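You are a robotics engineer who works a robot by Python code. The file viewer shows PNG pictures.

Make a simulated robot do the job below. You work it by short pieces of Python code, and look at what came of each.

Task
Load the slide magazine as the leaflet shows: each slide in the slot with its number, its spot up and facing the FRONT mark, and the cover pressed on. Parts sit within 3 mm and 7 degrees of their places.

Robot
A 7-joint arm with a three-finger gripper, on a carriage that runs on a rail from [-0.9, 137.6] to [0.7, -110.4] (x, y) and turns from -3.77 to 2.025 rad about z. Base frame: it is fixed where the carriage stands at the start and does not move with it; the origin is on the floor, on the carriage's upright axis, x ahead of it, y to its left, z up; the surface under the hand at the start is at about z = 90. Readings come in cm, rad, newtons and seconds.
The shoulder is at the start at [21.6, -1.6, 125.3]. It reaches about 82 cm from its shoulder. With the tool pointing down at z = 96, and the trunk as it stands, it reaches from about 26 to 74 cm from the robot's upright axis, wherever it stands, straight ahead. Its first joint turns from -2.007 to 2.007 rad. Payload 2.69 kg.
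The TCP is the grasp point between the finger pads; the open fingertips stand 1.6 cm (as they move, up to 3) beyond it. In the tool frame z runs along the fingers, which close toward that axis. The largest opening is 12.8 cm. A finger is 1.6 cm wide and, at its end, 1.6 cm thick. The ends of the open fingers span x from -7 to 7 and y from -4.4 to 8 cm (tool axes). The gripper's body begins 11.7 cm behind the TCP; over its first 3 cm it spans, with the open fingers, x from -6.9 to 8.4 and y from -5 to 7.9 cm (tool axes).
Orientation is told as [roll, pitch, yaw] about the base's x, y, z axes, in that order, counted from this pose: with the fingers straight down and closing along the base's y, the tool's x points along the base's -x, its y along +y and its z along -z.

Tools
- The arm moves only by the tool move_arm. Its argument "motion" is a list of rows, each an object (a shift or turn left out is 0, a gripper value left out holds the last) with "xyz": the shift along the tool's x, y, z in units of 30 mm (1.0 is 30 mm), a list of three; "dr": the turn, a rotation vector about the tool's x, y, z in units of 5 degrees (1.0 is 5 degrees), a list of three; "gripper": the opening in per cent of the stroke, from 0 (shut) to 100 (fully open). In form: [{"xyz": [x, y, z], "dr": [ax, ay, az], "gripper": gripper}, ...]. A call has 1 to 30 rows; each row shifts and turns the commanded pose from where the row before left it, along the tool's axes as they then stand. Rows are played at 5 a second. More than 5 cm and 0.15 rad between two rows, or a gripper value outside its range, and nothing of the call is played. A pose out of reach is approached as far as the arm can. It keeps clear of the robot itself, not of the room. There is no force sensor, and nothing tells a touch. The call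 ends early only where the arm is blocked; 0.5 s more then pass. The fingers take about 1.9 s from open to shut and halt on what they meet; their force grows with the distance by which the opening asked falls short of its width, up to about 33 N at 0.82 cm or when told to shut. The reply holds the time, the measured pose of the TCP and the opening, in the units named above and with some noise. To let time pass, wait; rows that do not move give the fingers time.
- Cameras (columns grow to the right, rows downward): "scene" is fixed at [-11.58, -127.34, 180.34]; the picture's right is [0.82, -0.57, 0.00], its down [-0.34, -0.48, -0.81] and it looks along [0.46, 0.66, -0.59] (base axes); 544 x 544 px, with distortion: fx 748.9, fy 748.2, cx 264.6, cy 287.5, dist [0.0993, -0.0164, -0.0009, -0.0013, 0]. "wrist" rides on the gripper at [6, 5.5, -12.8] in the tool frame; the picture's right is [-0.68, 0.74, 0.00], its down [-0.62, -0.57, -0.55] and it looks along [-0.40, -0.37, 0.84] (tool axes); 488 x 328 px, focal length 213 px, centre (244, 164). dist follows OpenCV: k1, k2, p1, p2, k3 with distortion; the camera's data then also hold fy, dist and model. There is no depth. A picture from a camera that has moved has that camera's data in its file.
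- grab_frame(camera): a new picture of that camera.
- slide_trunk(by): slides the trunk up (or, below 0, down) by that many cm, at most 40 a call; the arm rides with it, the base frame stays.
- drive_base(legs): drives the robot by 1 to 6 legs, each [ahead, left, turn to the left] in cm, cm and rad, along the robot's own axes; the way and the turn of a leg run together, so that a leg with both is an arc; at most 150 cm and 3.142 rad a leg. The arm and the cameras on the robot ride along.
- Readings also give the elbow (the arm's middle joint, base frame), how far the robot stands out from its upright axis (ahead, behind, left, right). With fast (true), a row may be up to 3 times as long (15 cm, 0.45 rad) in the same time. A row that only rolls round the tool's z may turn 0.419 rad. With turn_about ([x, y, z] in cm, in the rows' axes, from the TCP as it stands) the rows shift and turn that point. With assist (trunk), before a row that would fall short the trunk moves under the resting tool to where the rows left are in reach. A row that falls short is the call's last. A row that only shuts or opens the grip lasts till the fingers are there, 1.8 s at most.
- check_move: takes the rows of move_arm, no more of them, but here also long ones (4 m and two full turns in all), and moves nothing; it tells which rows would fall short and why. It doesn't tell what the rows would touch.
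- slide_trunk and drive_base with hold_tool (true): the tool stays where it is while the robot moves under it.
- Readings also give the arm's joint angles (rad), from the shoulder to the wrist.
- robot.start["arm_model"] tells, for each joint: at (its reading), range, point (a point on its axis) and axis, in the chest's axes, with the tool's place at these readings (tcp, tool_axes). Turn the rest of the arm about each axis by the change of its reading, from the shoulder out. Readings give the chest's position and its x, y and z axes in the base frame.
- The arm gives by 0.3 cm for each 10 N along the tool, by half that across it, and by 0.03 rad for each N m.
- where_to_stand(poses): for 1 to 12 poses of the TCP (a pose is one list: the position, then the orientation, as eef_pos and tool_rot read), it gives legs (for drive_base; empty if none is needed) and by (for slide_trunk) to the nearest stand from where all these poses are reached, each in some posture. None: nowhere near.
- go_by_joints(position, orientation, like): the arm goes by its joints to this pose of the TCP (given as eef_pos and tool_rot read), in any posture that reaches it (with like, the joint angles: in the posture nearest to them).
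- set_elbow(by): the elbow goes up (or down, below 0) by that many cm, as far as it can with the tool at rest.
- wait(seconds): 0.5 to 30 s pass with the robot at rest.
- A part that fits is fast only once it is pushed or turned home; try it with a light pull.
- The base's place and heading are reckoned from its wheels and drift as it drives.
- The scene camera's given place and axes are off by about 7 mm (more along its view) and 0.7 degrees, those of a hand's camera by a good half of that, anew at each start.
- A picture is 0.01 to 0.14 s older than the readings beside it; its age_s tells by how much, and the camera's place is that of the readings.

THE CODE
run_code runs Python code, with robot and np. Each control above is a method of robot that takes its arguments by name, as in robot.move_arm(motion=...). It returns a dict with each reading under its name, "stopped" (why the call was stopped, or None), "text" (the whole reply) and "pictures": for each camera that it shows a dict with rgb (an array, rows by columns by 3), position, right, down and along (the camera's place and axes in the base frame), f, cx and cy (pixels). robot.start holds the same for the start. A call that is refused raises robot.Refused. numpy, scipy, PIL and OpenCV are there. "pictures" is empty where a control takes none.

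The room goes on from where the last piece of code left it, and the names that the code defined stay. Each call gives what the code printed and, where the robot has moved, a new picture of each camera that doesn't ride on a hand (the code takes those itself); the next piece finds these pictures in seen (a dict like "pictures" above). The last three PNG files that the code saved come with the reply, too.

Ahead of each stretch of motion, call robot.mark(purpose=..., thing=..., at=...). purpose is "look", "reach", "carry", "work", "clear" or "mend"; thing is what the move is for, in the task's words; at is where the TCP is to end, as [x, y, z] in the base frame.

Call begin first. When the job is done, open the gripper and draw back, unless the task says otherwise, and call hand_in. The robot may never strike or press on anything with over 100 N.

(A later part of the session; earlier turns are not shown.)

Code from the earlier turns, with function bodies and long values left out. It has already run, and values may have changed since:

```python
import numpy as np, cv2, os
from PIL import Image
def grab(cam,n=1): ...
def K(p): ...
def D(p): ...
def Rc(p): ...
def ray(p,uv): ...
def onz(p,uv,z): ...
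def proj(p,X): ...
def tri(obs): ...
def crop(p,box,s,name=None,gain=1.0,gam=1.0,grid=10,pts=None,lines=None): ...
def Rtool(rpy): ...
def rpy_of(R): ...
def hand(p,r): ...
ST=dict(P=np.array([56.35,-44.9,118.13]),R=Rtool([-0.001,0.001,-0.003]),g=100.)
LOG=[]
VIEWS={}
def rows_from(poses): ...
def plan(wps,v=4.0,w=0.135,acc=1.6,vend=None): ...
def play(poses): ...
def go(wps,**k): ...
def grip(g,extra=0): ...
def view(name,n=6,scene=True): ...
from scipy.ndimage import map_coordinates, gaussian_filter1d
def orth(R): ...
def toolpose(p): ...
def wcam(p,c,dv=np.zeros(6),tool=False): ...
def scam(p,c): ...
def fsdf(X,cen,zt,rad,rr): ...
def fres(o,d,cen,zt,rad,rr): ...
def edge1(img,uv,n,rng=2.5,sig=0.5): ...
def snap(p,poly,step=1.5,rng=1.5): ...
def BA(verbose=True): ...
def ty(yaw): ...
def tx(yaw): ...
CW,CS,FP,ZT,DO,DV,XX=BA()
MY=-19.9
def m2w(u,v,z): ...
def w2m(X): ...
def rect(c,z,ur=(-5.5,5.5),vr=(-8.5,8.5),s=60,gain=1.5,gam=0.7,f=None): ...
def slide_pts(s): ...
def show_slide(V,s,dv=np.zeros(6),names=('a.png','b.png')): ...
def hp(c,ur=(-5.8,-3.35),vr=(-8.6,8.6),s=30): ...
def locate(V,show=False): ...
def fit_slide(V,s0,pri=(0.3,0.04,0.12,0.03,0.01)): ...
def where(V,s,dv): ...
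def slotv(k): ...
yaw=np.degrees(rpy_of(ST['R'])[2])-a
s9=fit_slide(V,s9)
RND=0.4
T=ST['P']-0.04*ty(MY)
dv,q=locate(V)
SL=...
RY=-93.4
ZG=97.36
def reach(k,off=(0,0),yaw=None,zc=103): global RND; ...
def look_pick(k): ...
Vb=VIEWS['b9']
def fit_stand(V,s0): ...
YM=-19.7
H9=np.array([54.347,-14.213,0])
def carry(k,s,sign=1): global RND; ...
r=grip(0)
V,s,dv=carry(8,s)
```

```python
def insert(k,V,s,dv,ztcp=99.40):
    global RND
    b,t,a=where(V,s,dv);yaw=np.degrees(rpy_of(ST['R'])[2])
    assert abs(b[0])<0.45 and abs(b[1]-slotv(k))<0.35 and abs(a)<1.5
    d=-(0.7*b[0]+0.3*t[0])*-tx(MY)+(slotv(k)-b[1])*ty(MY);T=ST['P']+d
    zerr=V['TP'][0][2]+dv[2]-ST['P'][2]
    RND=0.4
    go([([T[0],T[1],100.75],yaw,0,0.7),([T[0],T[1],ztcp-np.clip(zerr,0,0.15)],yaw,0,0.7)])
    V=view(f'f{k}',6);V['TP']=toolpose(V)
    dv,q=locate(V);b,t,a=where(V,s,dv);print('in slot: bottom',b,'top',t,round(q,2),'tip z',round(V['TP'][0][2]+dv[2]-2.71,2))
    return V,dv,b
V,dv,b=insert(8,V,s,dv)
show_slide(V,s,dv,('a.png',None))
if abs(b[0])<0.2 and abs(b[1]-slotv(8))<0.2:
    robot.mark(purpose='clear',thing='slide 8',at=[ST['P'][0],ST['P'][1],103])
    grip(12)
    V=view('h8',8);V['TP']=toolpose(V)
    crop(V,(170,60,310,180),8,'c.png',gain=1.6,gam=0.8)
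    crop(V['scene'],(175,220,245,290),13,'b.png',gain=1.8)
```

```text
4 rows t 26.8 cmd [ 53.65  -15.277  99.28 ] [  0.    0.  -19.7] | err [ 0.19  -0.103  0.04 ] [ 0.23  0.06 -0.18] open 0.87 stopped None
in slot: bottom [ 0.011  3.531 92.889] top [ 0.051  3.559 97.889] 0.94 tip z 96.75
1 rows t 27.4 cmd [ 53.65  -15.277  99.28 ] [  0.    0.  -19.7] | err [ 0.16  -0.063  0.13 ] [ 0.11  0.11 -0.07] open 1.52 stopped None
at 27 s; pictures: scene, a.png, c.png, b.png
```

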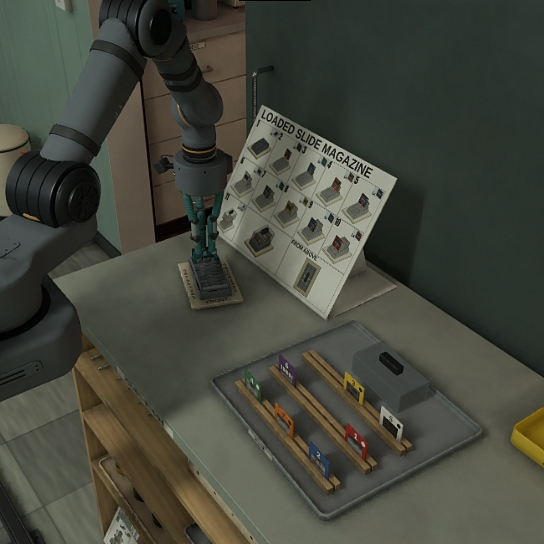

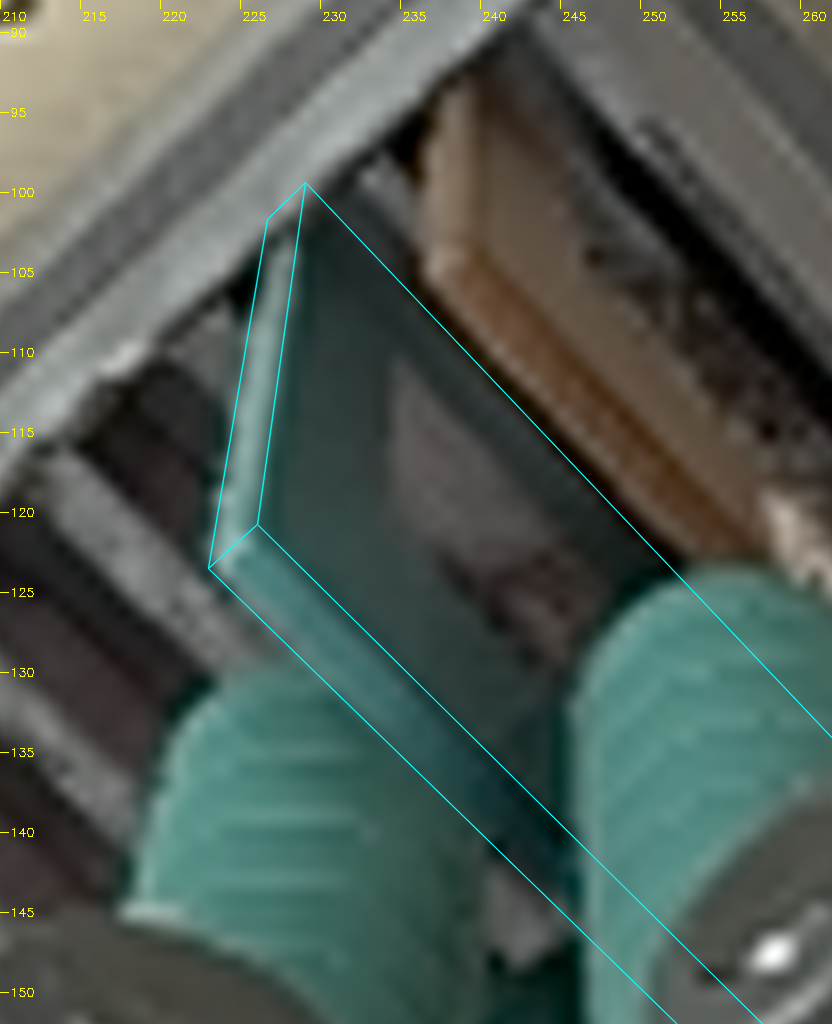

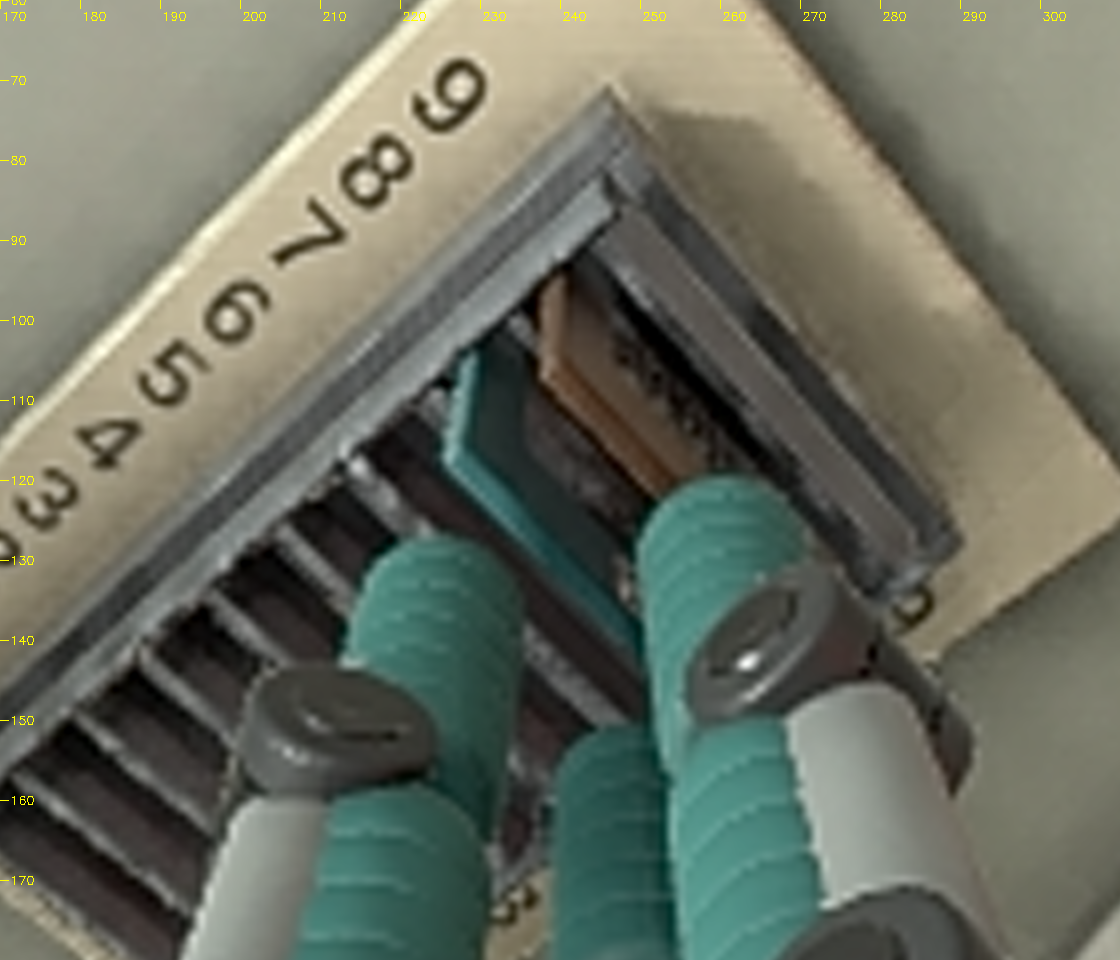

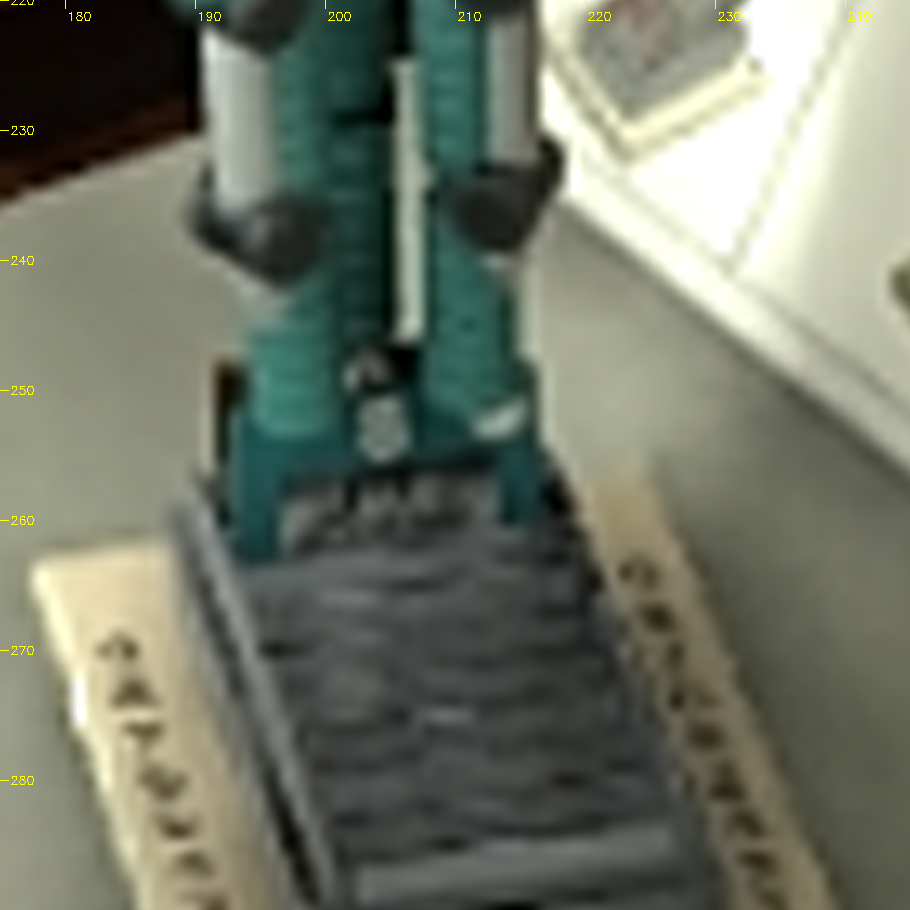

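```python
def seated(c,ks,name,s=12,gain=1.6,gam=0.8,pad=14):
    L=[];U=[]
    for k in ks:
        X=m2w(np.array([-2.5,2.5,2.5,-2.5]),slotv(k)+np.array([-.15,-.15,.15,.15]),np.full(4,96.52));u=proj(c,X);U.append(u)
        L+=[(u[i],u[(i+1)%4]) for i in range(4)]
    U=np.vstack(U);lo=U.min(0)-pad;hi=U.max(0)+pad;s=min(s,700/(hi-lo).max())
    a=crop(c,(*lo,*hi),s,None,gain=gain,gam=gam,lines=L);b=crop(c,(*lo,*hi),s,None,gain=gain,gam=gam)
    Image.fromarray(np.hstack([a,b])).save(name)
dv,q=locate(V);seated(wcam(V,CW,dv),[9,8],'c.png')
V,s=reach(7,off=(0.0,0.05))
seated(scam(V['scene'],CS),[9,8],'b.png',s=14)
```

```text
20 rows t 31.8 cmd [ 39.701 -61.033  97.36 ] [  0.    0.  -93.4] | err [ 0.019 -0.047  0.   ] [ 0.    0.11 -0.16] open 3.25 stopped None
TP err [-0.006 -0.038 -0.012] [ -0.029   0.101 -93.602] expected [-0.014  0.298  1.628  0.     0.   ] seen [-0.154  0.298  1.628  0.     0.   ]
at 32 s; pictures: scene, c.png, a.png, b.png
```

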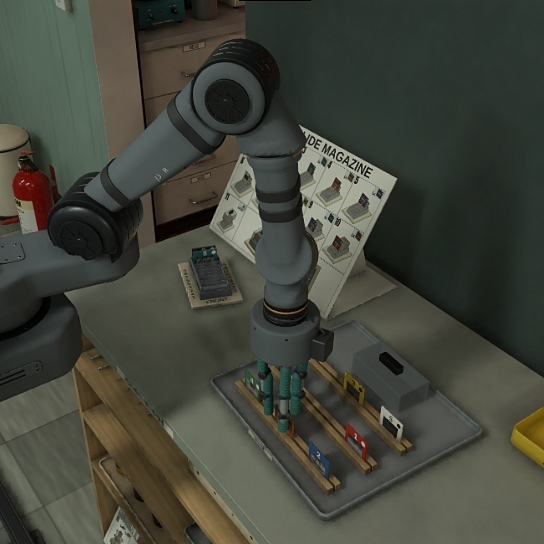

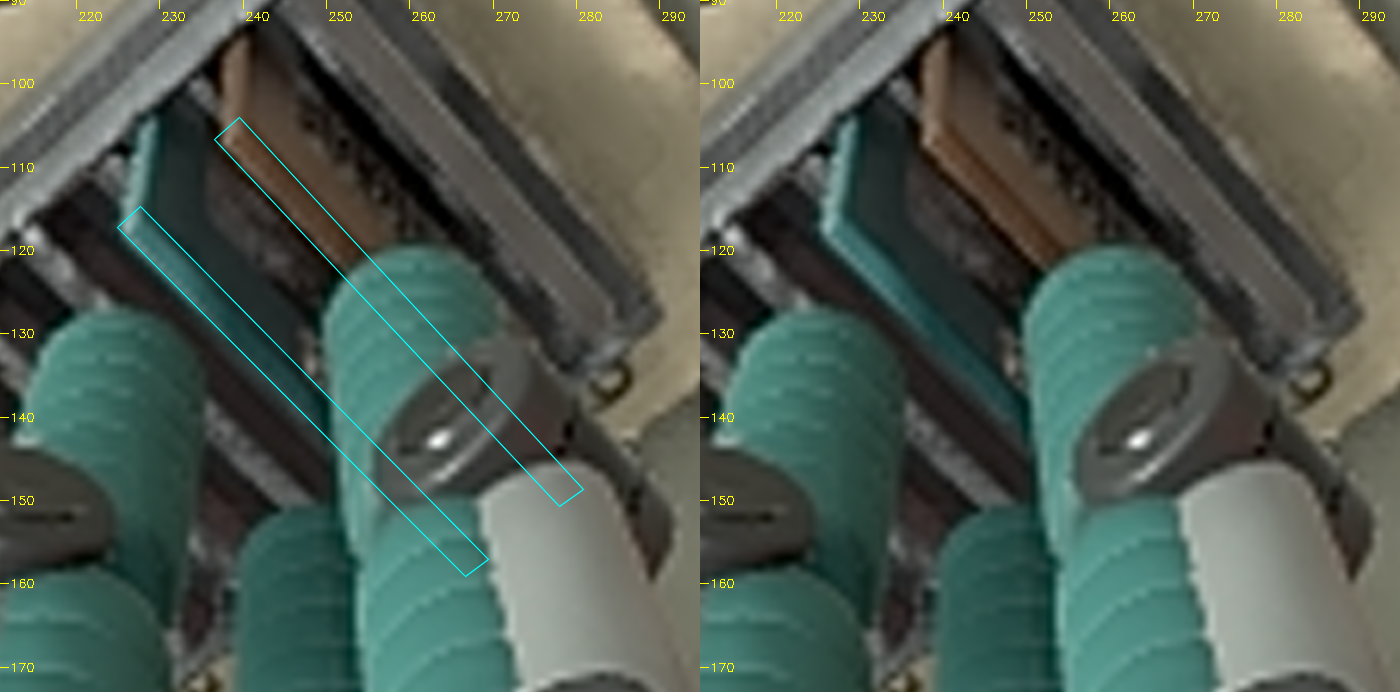

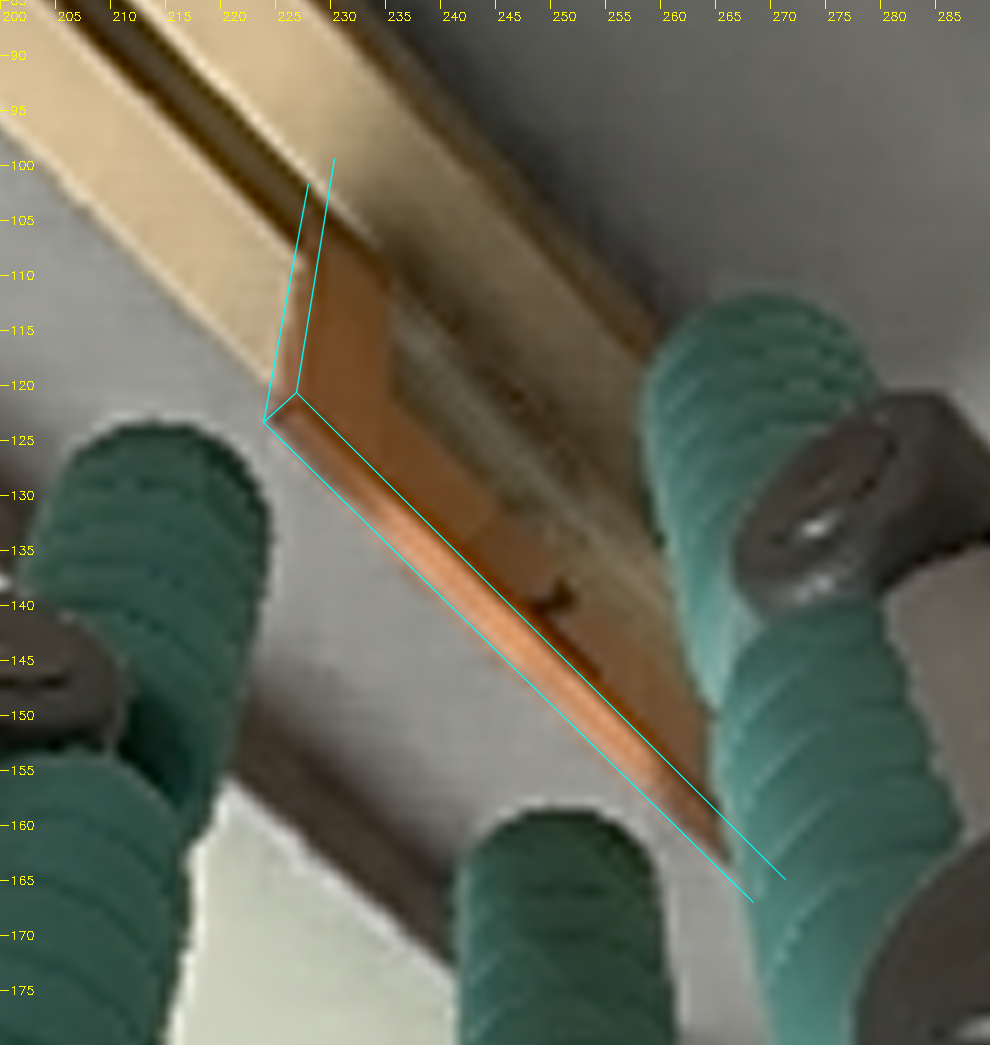

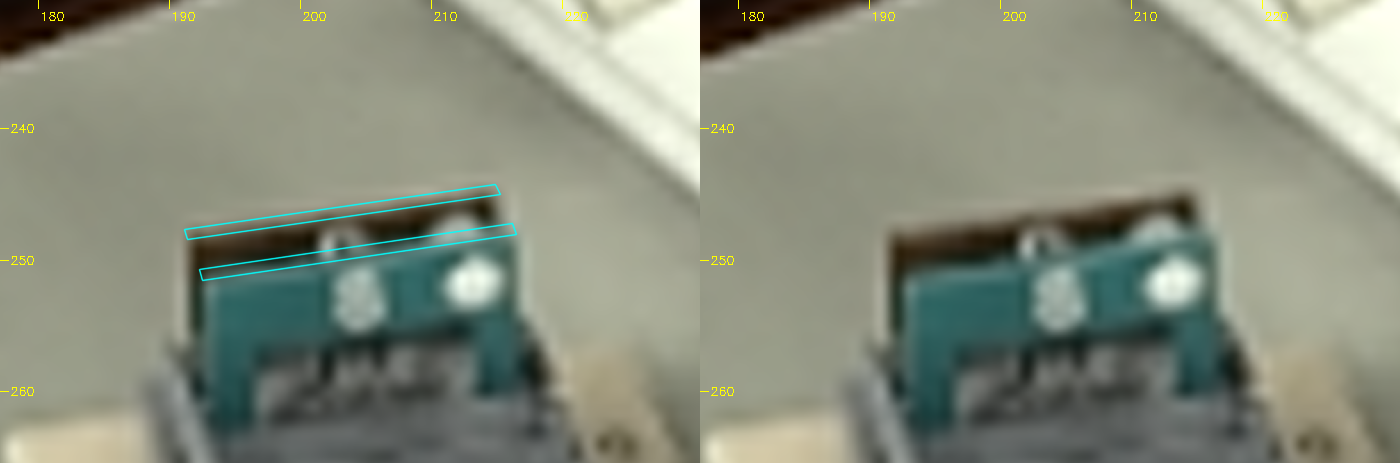

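```python
H9=H9+0.1*tx(MY)
r=grip(0)
assert 0.8<r['opening']<1.05
V,s,dv=carry(7,s)
crop(V,(130,30,320,190),7,'c.png',gain=1.8)
```

```text
1 rows t 32.8 cmd [ 39.701 -61.033  97.36 ] [  0.    0.  -93.4] | err [ 0.039 -0.017 -0.01 ] [ 0.11  0.06 -0.16] open 0.91 stopped None
18 rows t 36.9 cmd [ 53.25  -16.411 101.25 ] [  0.    0.  -19.7] | err [ 0.15  -0.029  0.13 ] [ 0.    0.17 -0.24] open 0.86 stopped None
slide in hand [-0.174  0.265  1.611  0.007  0.   ] dv [-0.076  0.025  0.045  0.     0.     0.   ] 0.95 
bottom [-0.049  2.31  94.852] top [-0.032  2.349 99.852] yaw 0.0 target v 2.36
at 37 s; pictures: scene, a.png, b.png, c.png
```

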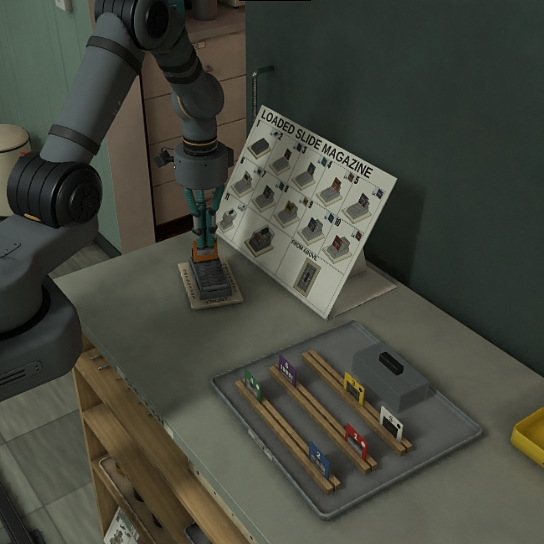

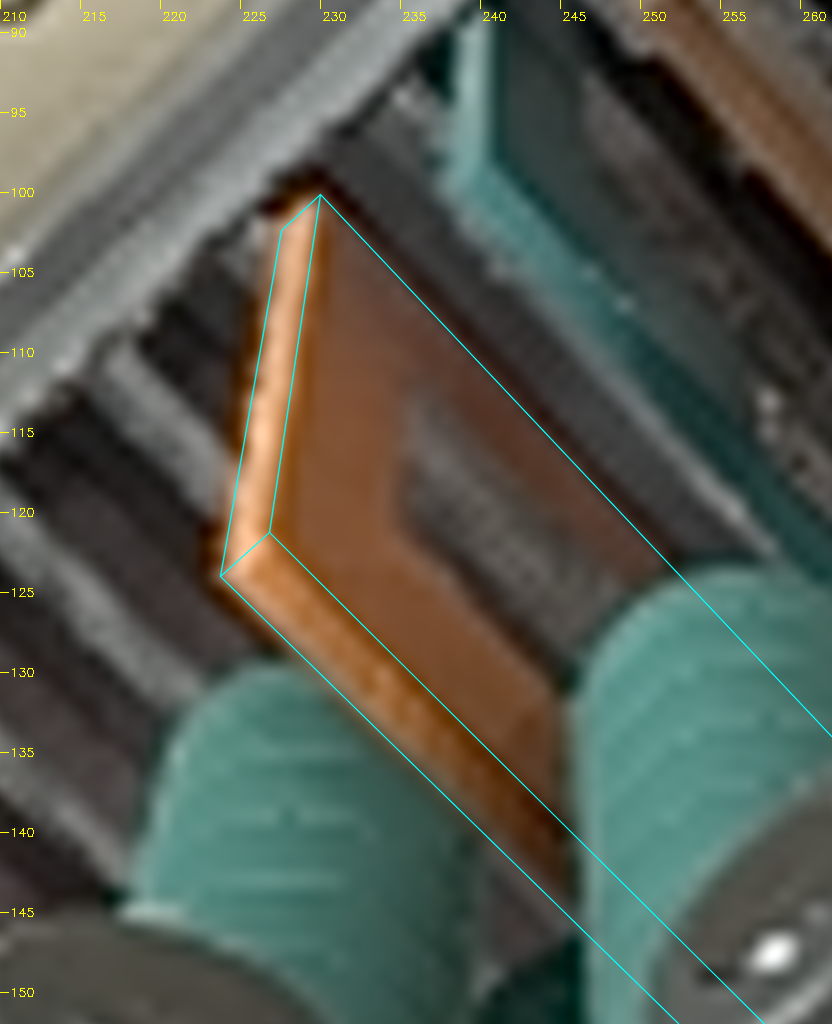

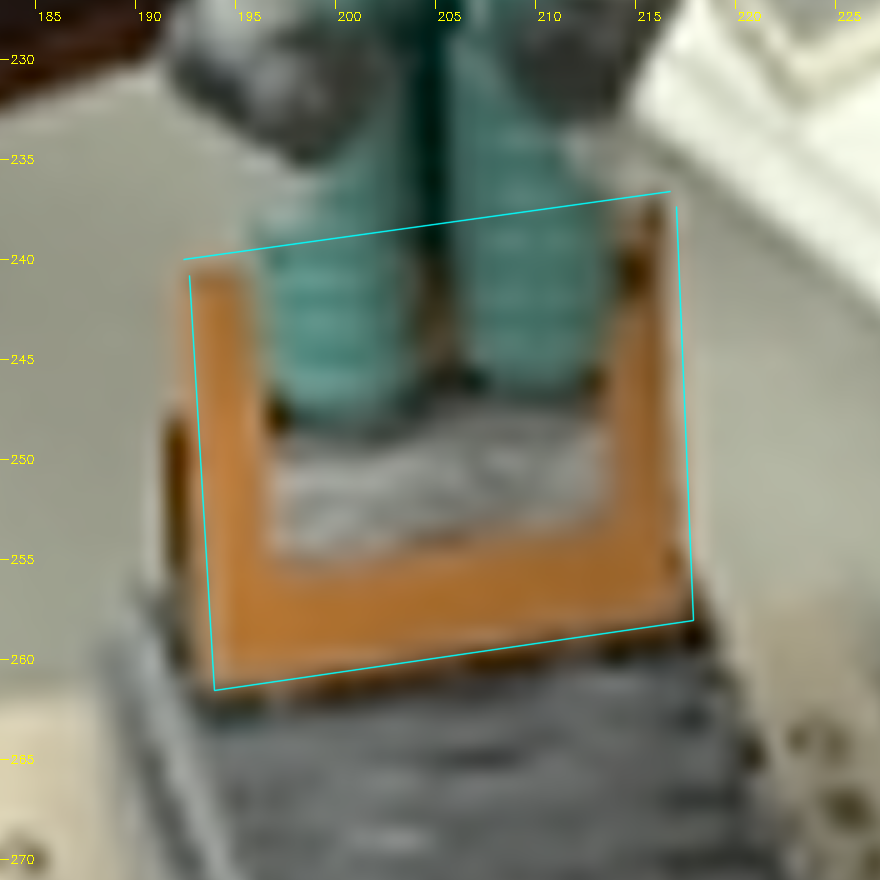

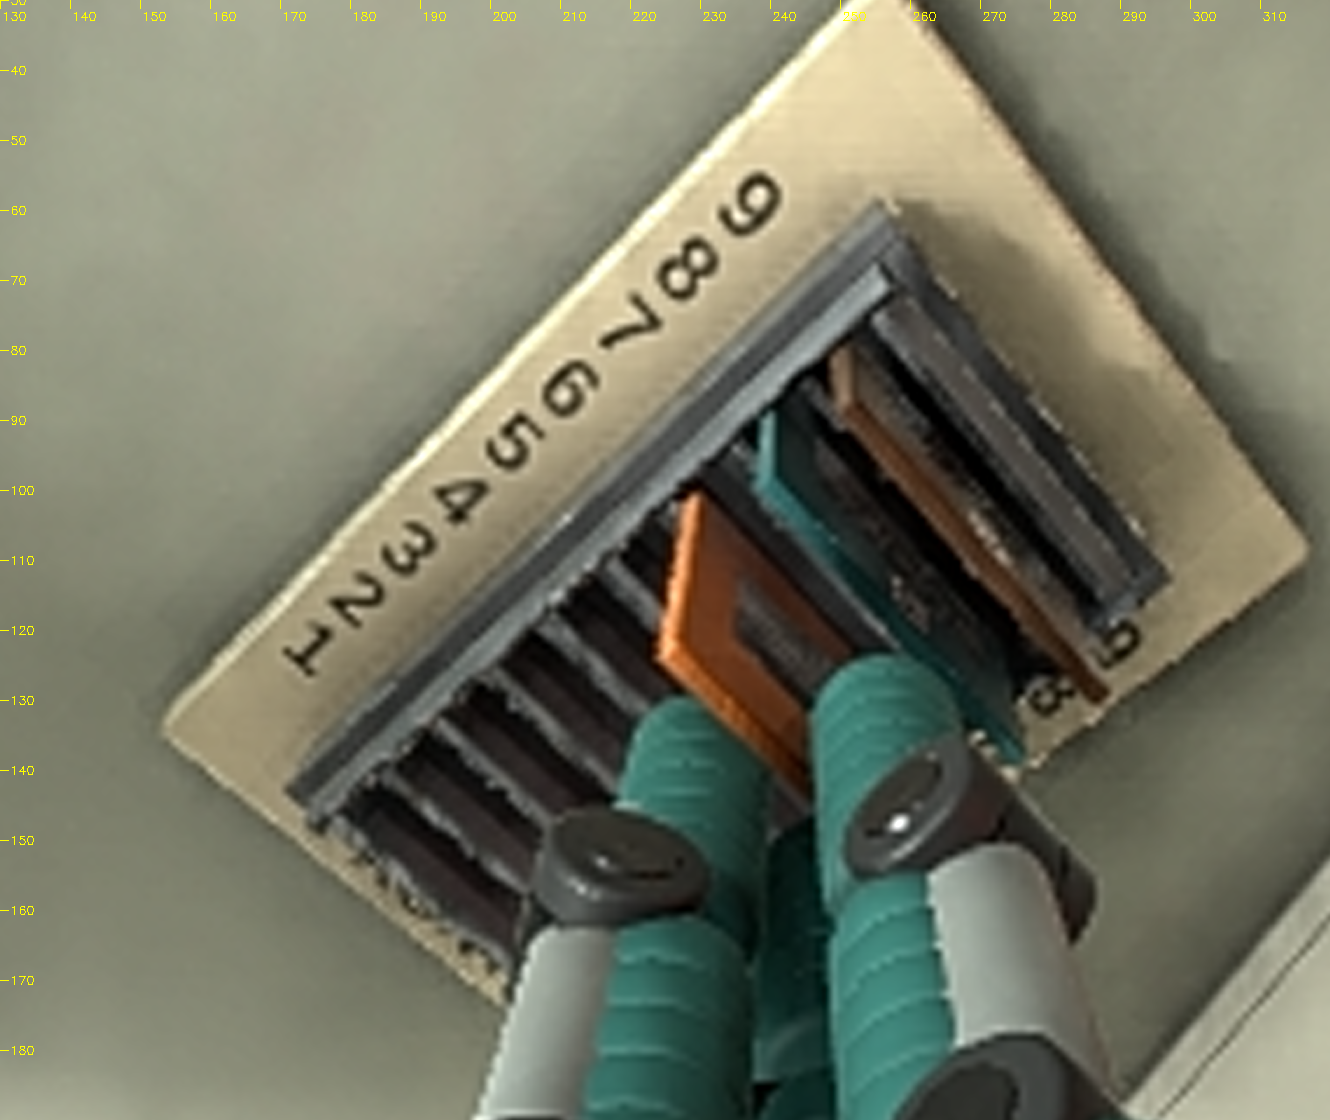

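```python
def finish(k,V,s,dv):
    V,dv,b=insert(k,V,s,dv,99.37)
    s2=fit_slide(V,s);print('in hand now',s2)
    assert abs(b[0])<0.2 and abs(b[1]-slotv(k))<0.2 and np.abs(s2-s)[:3].max()<0.15 and abs(s2[3]-s[3])<0.05
    robot.mark(purpose='clear',thing=f'slide {k}',at=[ST['P'][0],ST['P'][1],103])
    grip(12)
    V=view(f'h{k}',8);V['TP']=toolpose(V)
    dv,q=locate(V);seated(wcam(V,CW,dv),range(k,10),'c.png')
    seated(scam(V['scene'],CS),range(k,10),'b.png',s=14)
    return V
V=finish(7,V,s,dv)
```

```text
4 rows t 38.0 cmd [ 53.308 -16.379  99.22 ] [  0.    0.  -19.7] | err [ 0.102 -0.151  0.06 ] [-0.11  0.34 -0.35] open 0.86 stopped None
in slot: bottom [ 0.072  2.367 92.806] top [ 0.098  2.414 97.806] 0.93 tip z 96.71
in hand now [-0.194  0.26   1.612  0.022 -0.007]
1 rows t 38.6 cmd [ 53.308 -16.379  99.22 ] [  0.    0.  -19.7] | err [ 0.082 -0.131  0.1  ] [ 0.    0.34 -0.35] open 1.53 stopped None
at 39 s; pictures: scene, c.png, b.png
```

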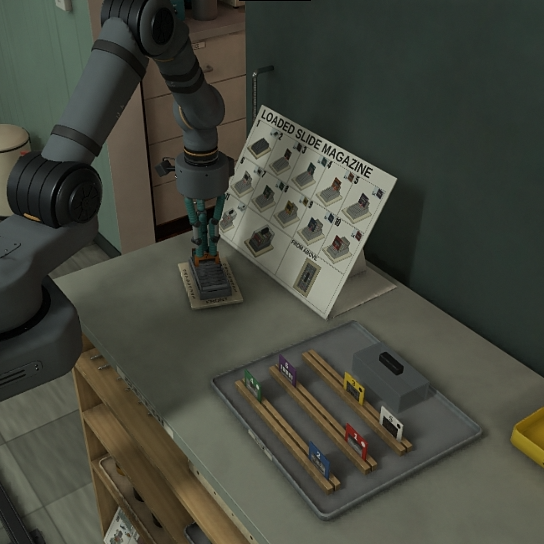

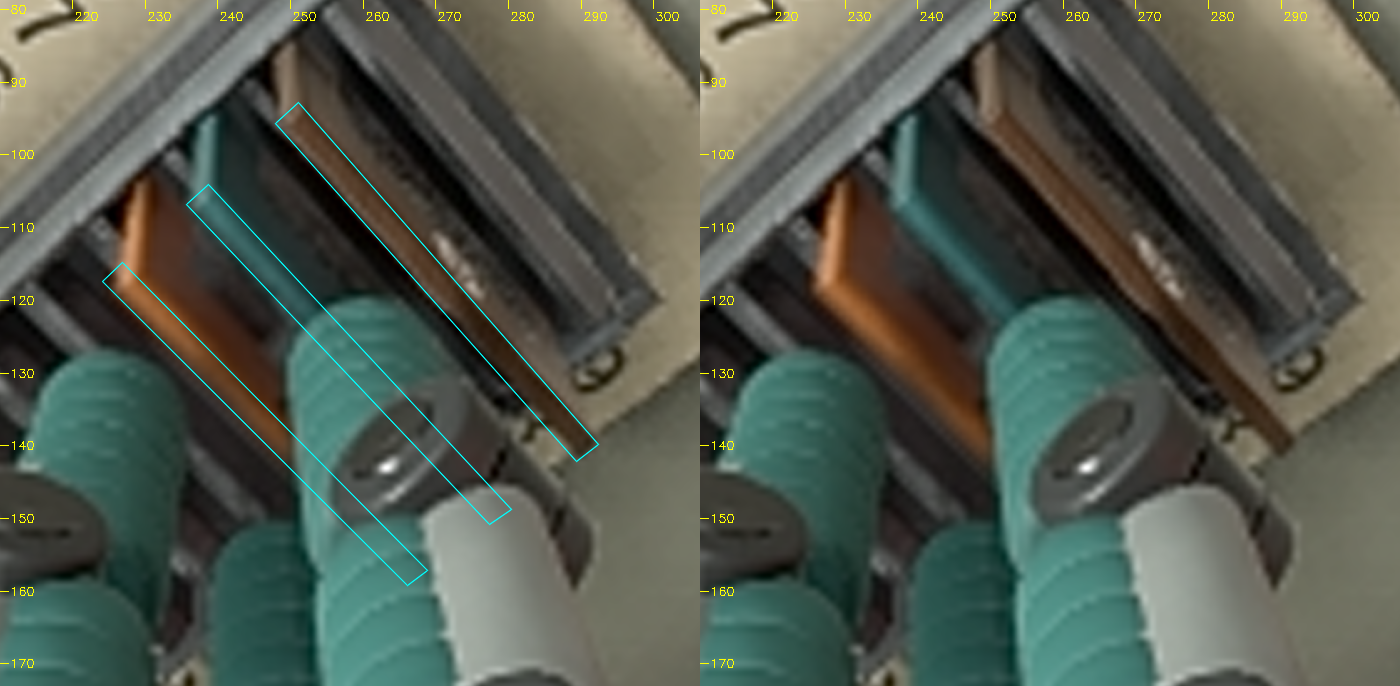

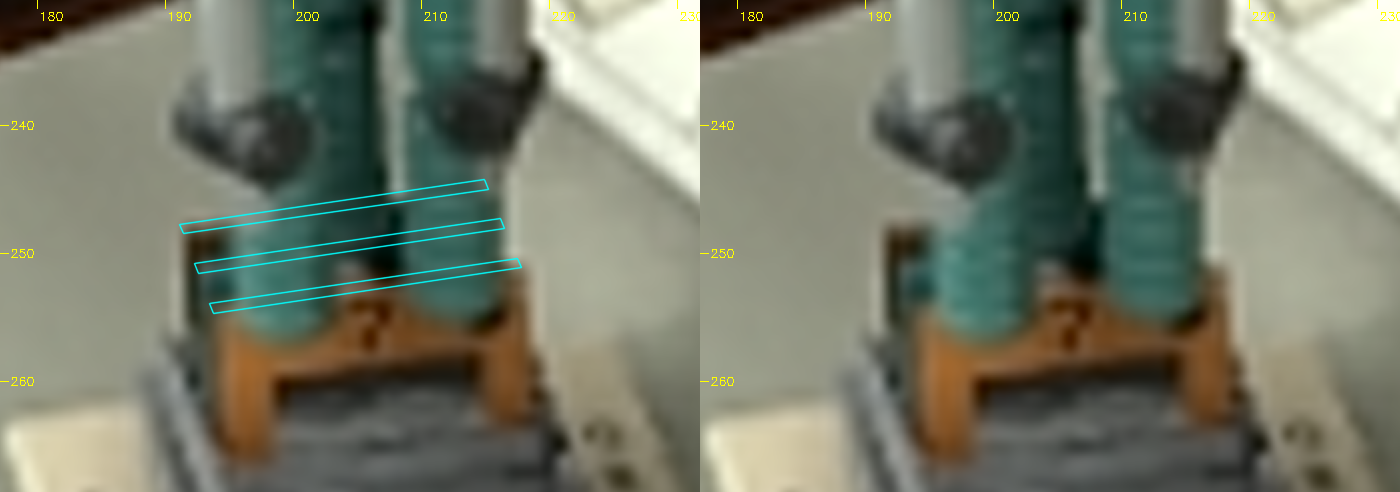

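```python
crop(VIEWS['b8'],(60,70,220,210),7,'c.png',gain=1.8,gam=0.8)
V,s=reach(6,off=(0.0,0.0),yaw=RY+180)
print(LOG[-1][2]['joint angles'])
seated(scam(V['scene'],CS),[9,8,7],'b.png',s=14)
```

```text
22 rows t 43.8 cmd [ 47.829 -52.067  97.36 ] [ 0.   0.  86.6] | err [ 0.231 -0.063 -0.02 ] [ 0.   -0.23  0.09] open 3.26 stopped None
TP err [ 0.253 -0.081  0.009] [-0.075 -0.227 86.686] expected [-0.06   0.549  1.649  0.     0.   ] seen [-0.08   0.469  1.649  0.     0.   ]
[0.45, -0.197, 0.672, 2.278, -0.031, 0.225, -1.85]
at 44 s; pictures: scene, c.png, a.png, b.png
```

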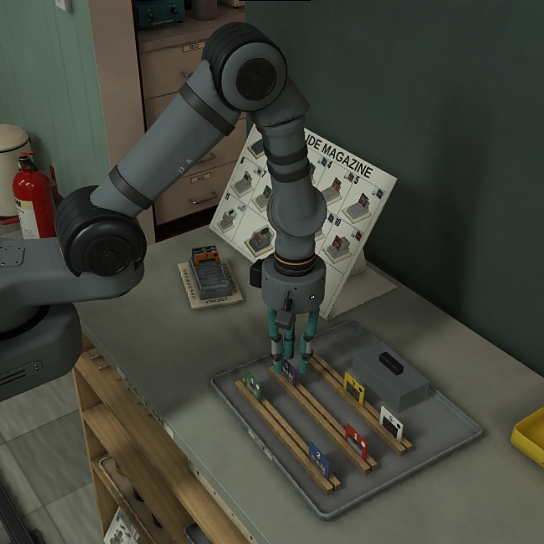

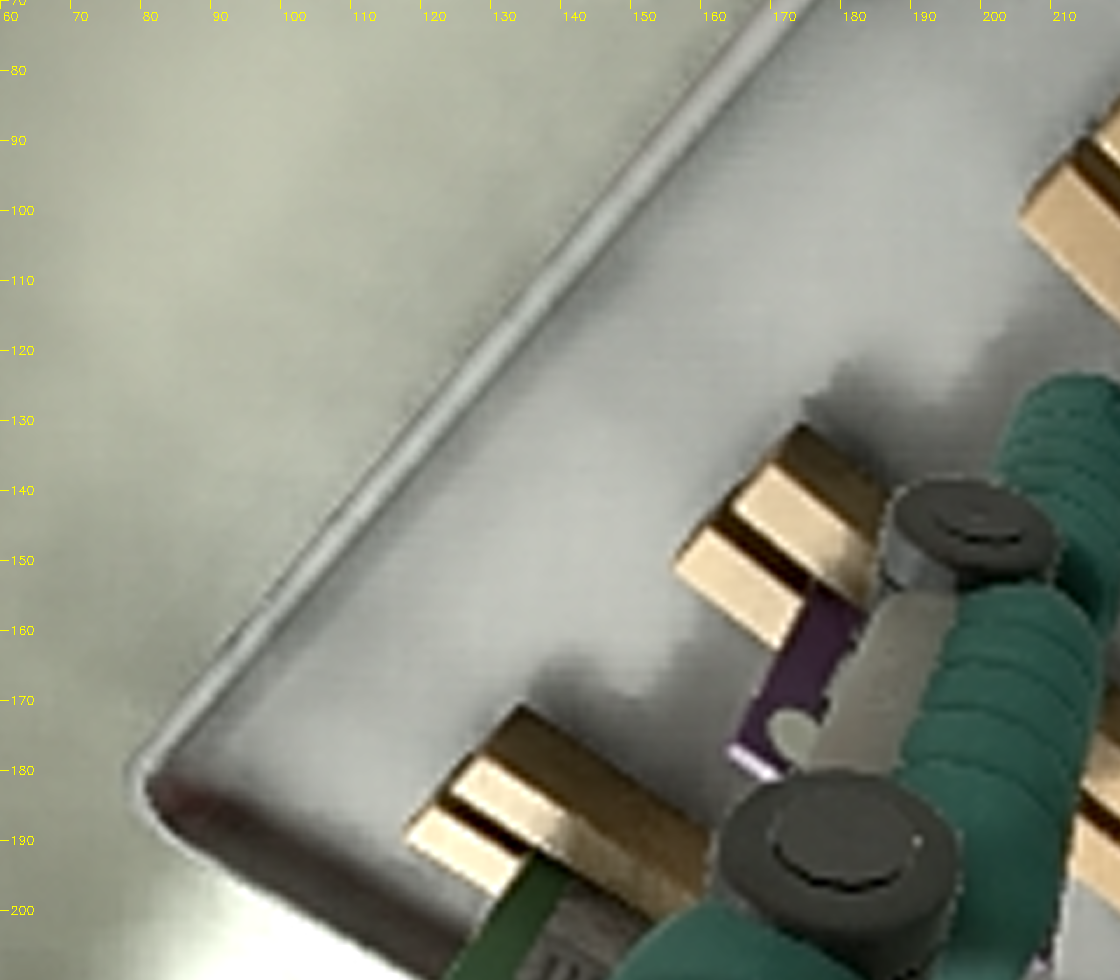

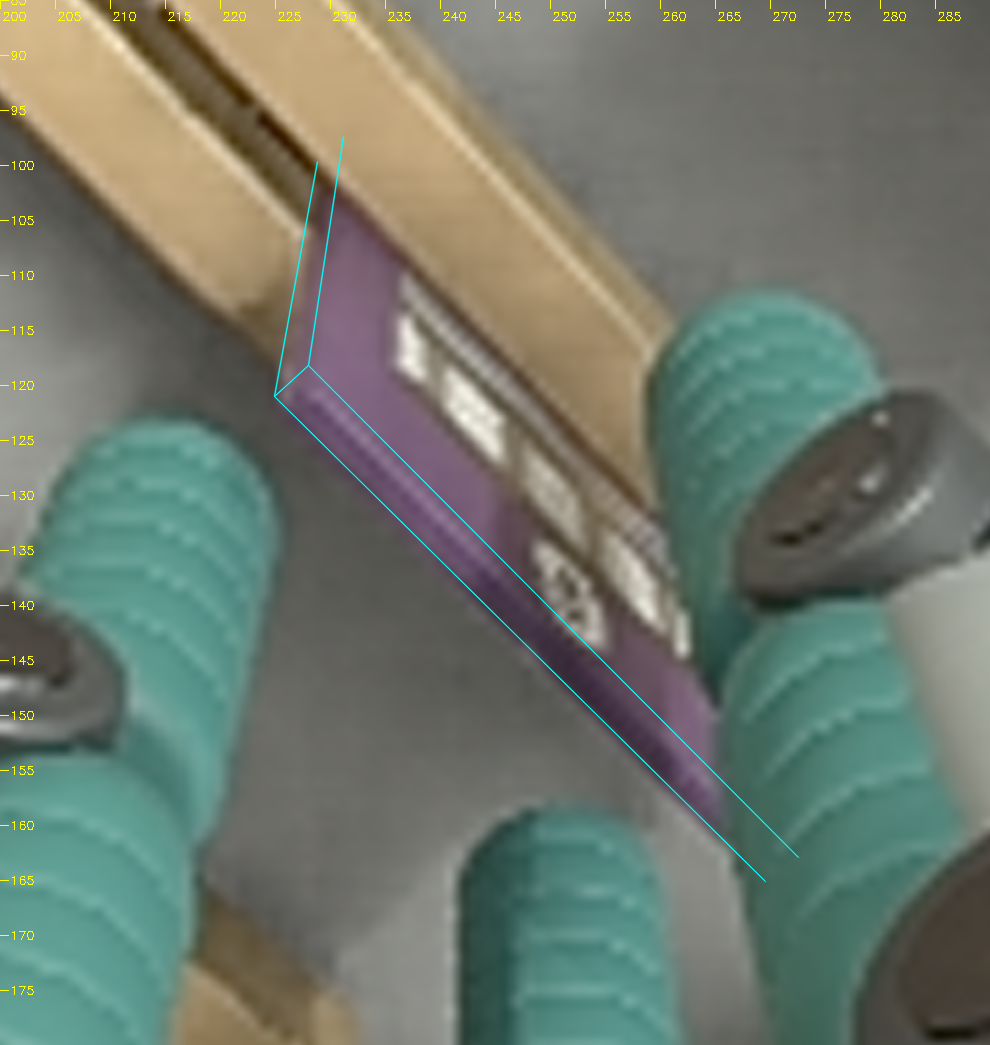

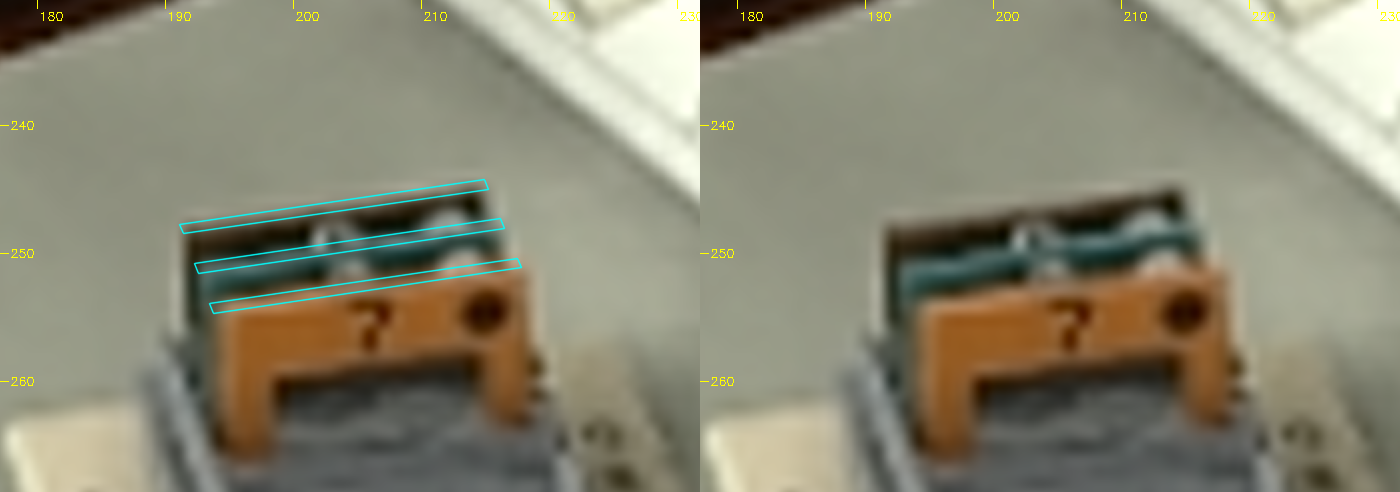

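```python
def close_on(s):
    d=(s[1]-0.28)*ST['R'][:,1]
    if abs(s[1]-0.28)>0.08: r=play([(ST['P']+d,ST['R'].copy(),20),(ST['P']+d,ST['R'].copy(),0)])
    else: r=grip(0)
    assert 0.8<r['opening']<1.05
close_on(s)
V,s,dv=carry(6,s)
crop(V,(130,30,320,190),7,'c.png',gain=1.8)
```

```text
2 rows t 44.9 cmd [ 47.641 -52.056  97.36 ] [ 0.   0.  86.6] | err [0.039 0.016 0.04 ] [-0.11 -0.11  0.09] open 0.89 stopped None
20 rows t 49.5 cmd [ 52.91  -17.564 101.25 ] [  0.    0.  -19.7] | err [ 0.14  -0.186  0.34 ] [ 0.17 -0.34 -0.24] open 0.89 stopped None
slide in hand [-0.116  0.278  1.659 -0.012  0.01 ] dv [ 0.012  0.098 -0.01   0.     0.     0.   ] 0.93 
bottom [ 0.077  1.292 94.865] top [ 0.101  1.222 99.864] yaw -0.03 target v 1.16
at 50 s; pictures: scene, a.png, b.png, c.png
```

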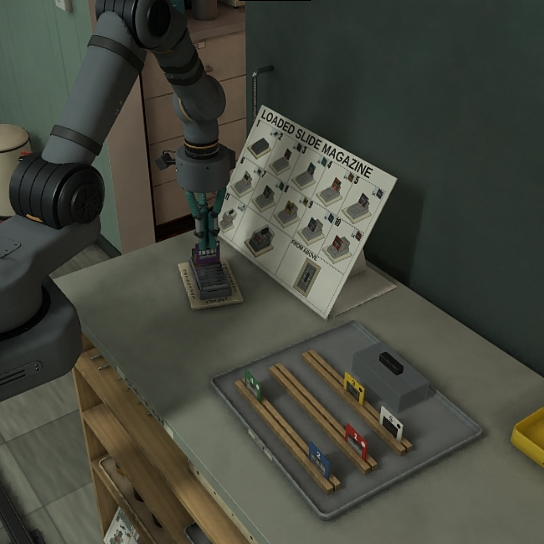

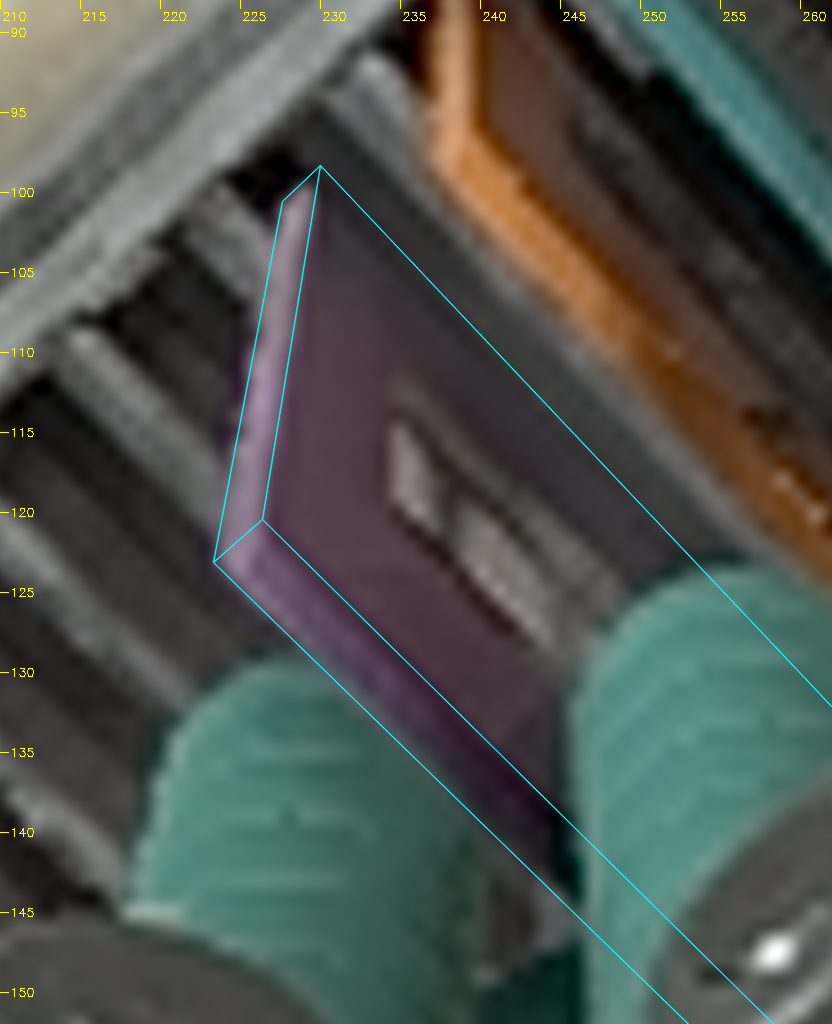

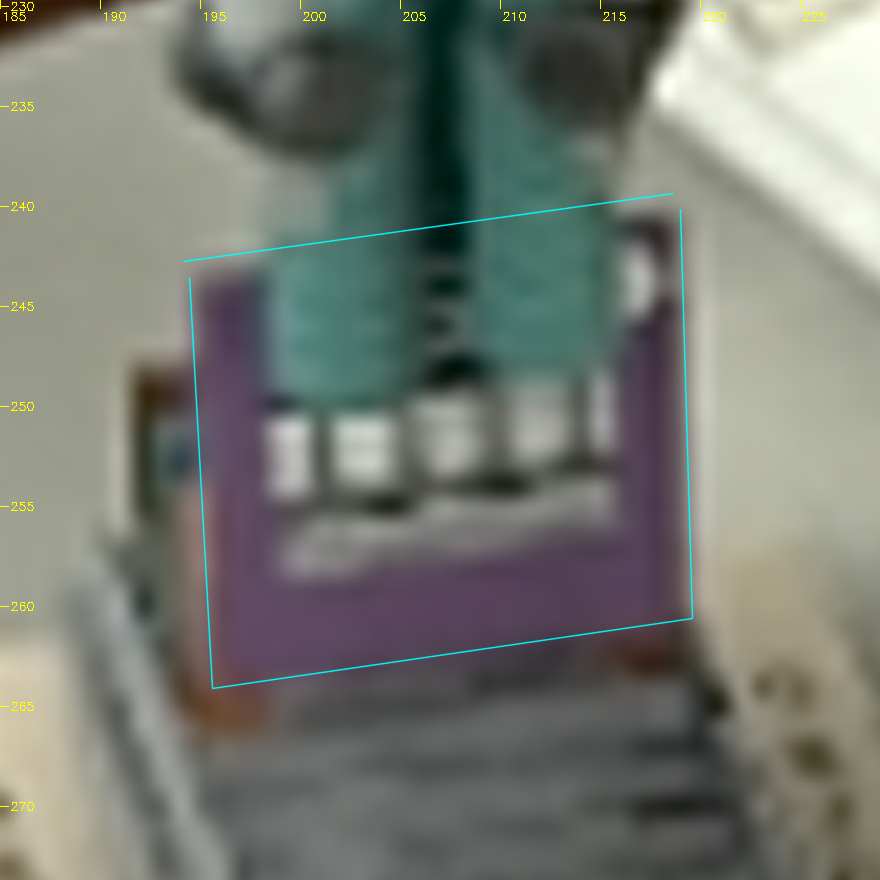

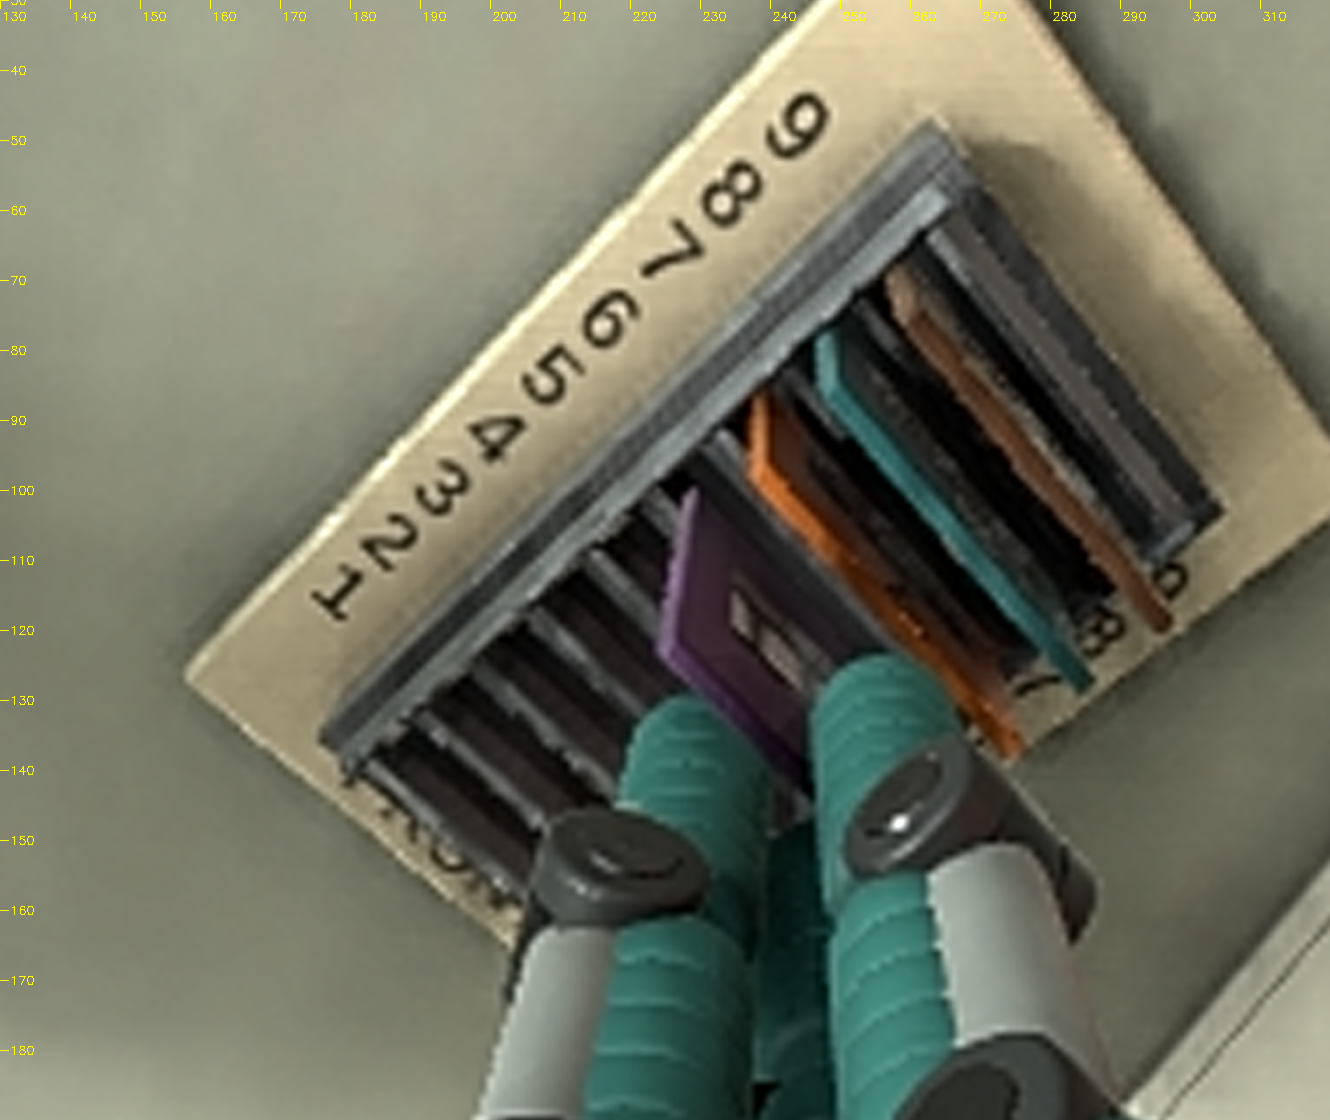

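```python
s[3]=-0.003;s[4]=0.003
V=finish(6,V,s,dv)
```

```text
4 rows t 50.6 cmd [ 52.778 -17.609  99.22 ] [  0.    0.  -19.7] | err [ 0.072 -0.121  0.17 ] [ 0.29 -0.34 -0.24] open 0.89 stopped None
in slot: bottom [ 0.008  1.183 92.766] top [ 0.001  1.147 97.766] 0.86 tip z 96.71
in hand now [-0.114  0.286  1.669 -0.007  0.007]
1 rows t 51.4 cmd [ 52.778 -17.609  99.22 ] [  0.    0.  -19.7] | err [ 0.072 -0.171  0.18 ] [-0.11 -0.23 -0.24] open 1.54 stopped None
at 51 s; pictures: scene, c.png, b.png
```

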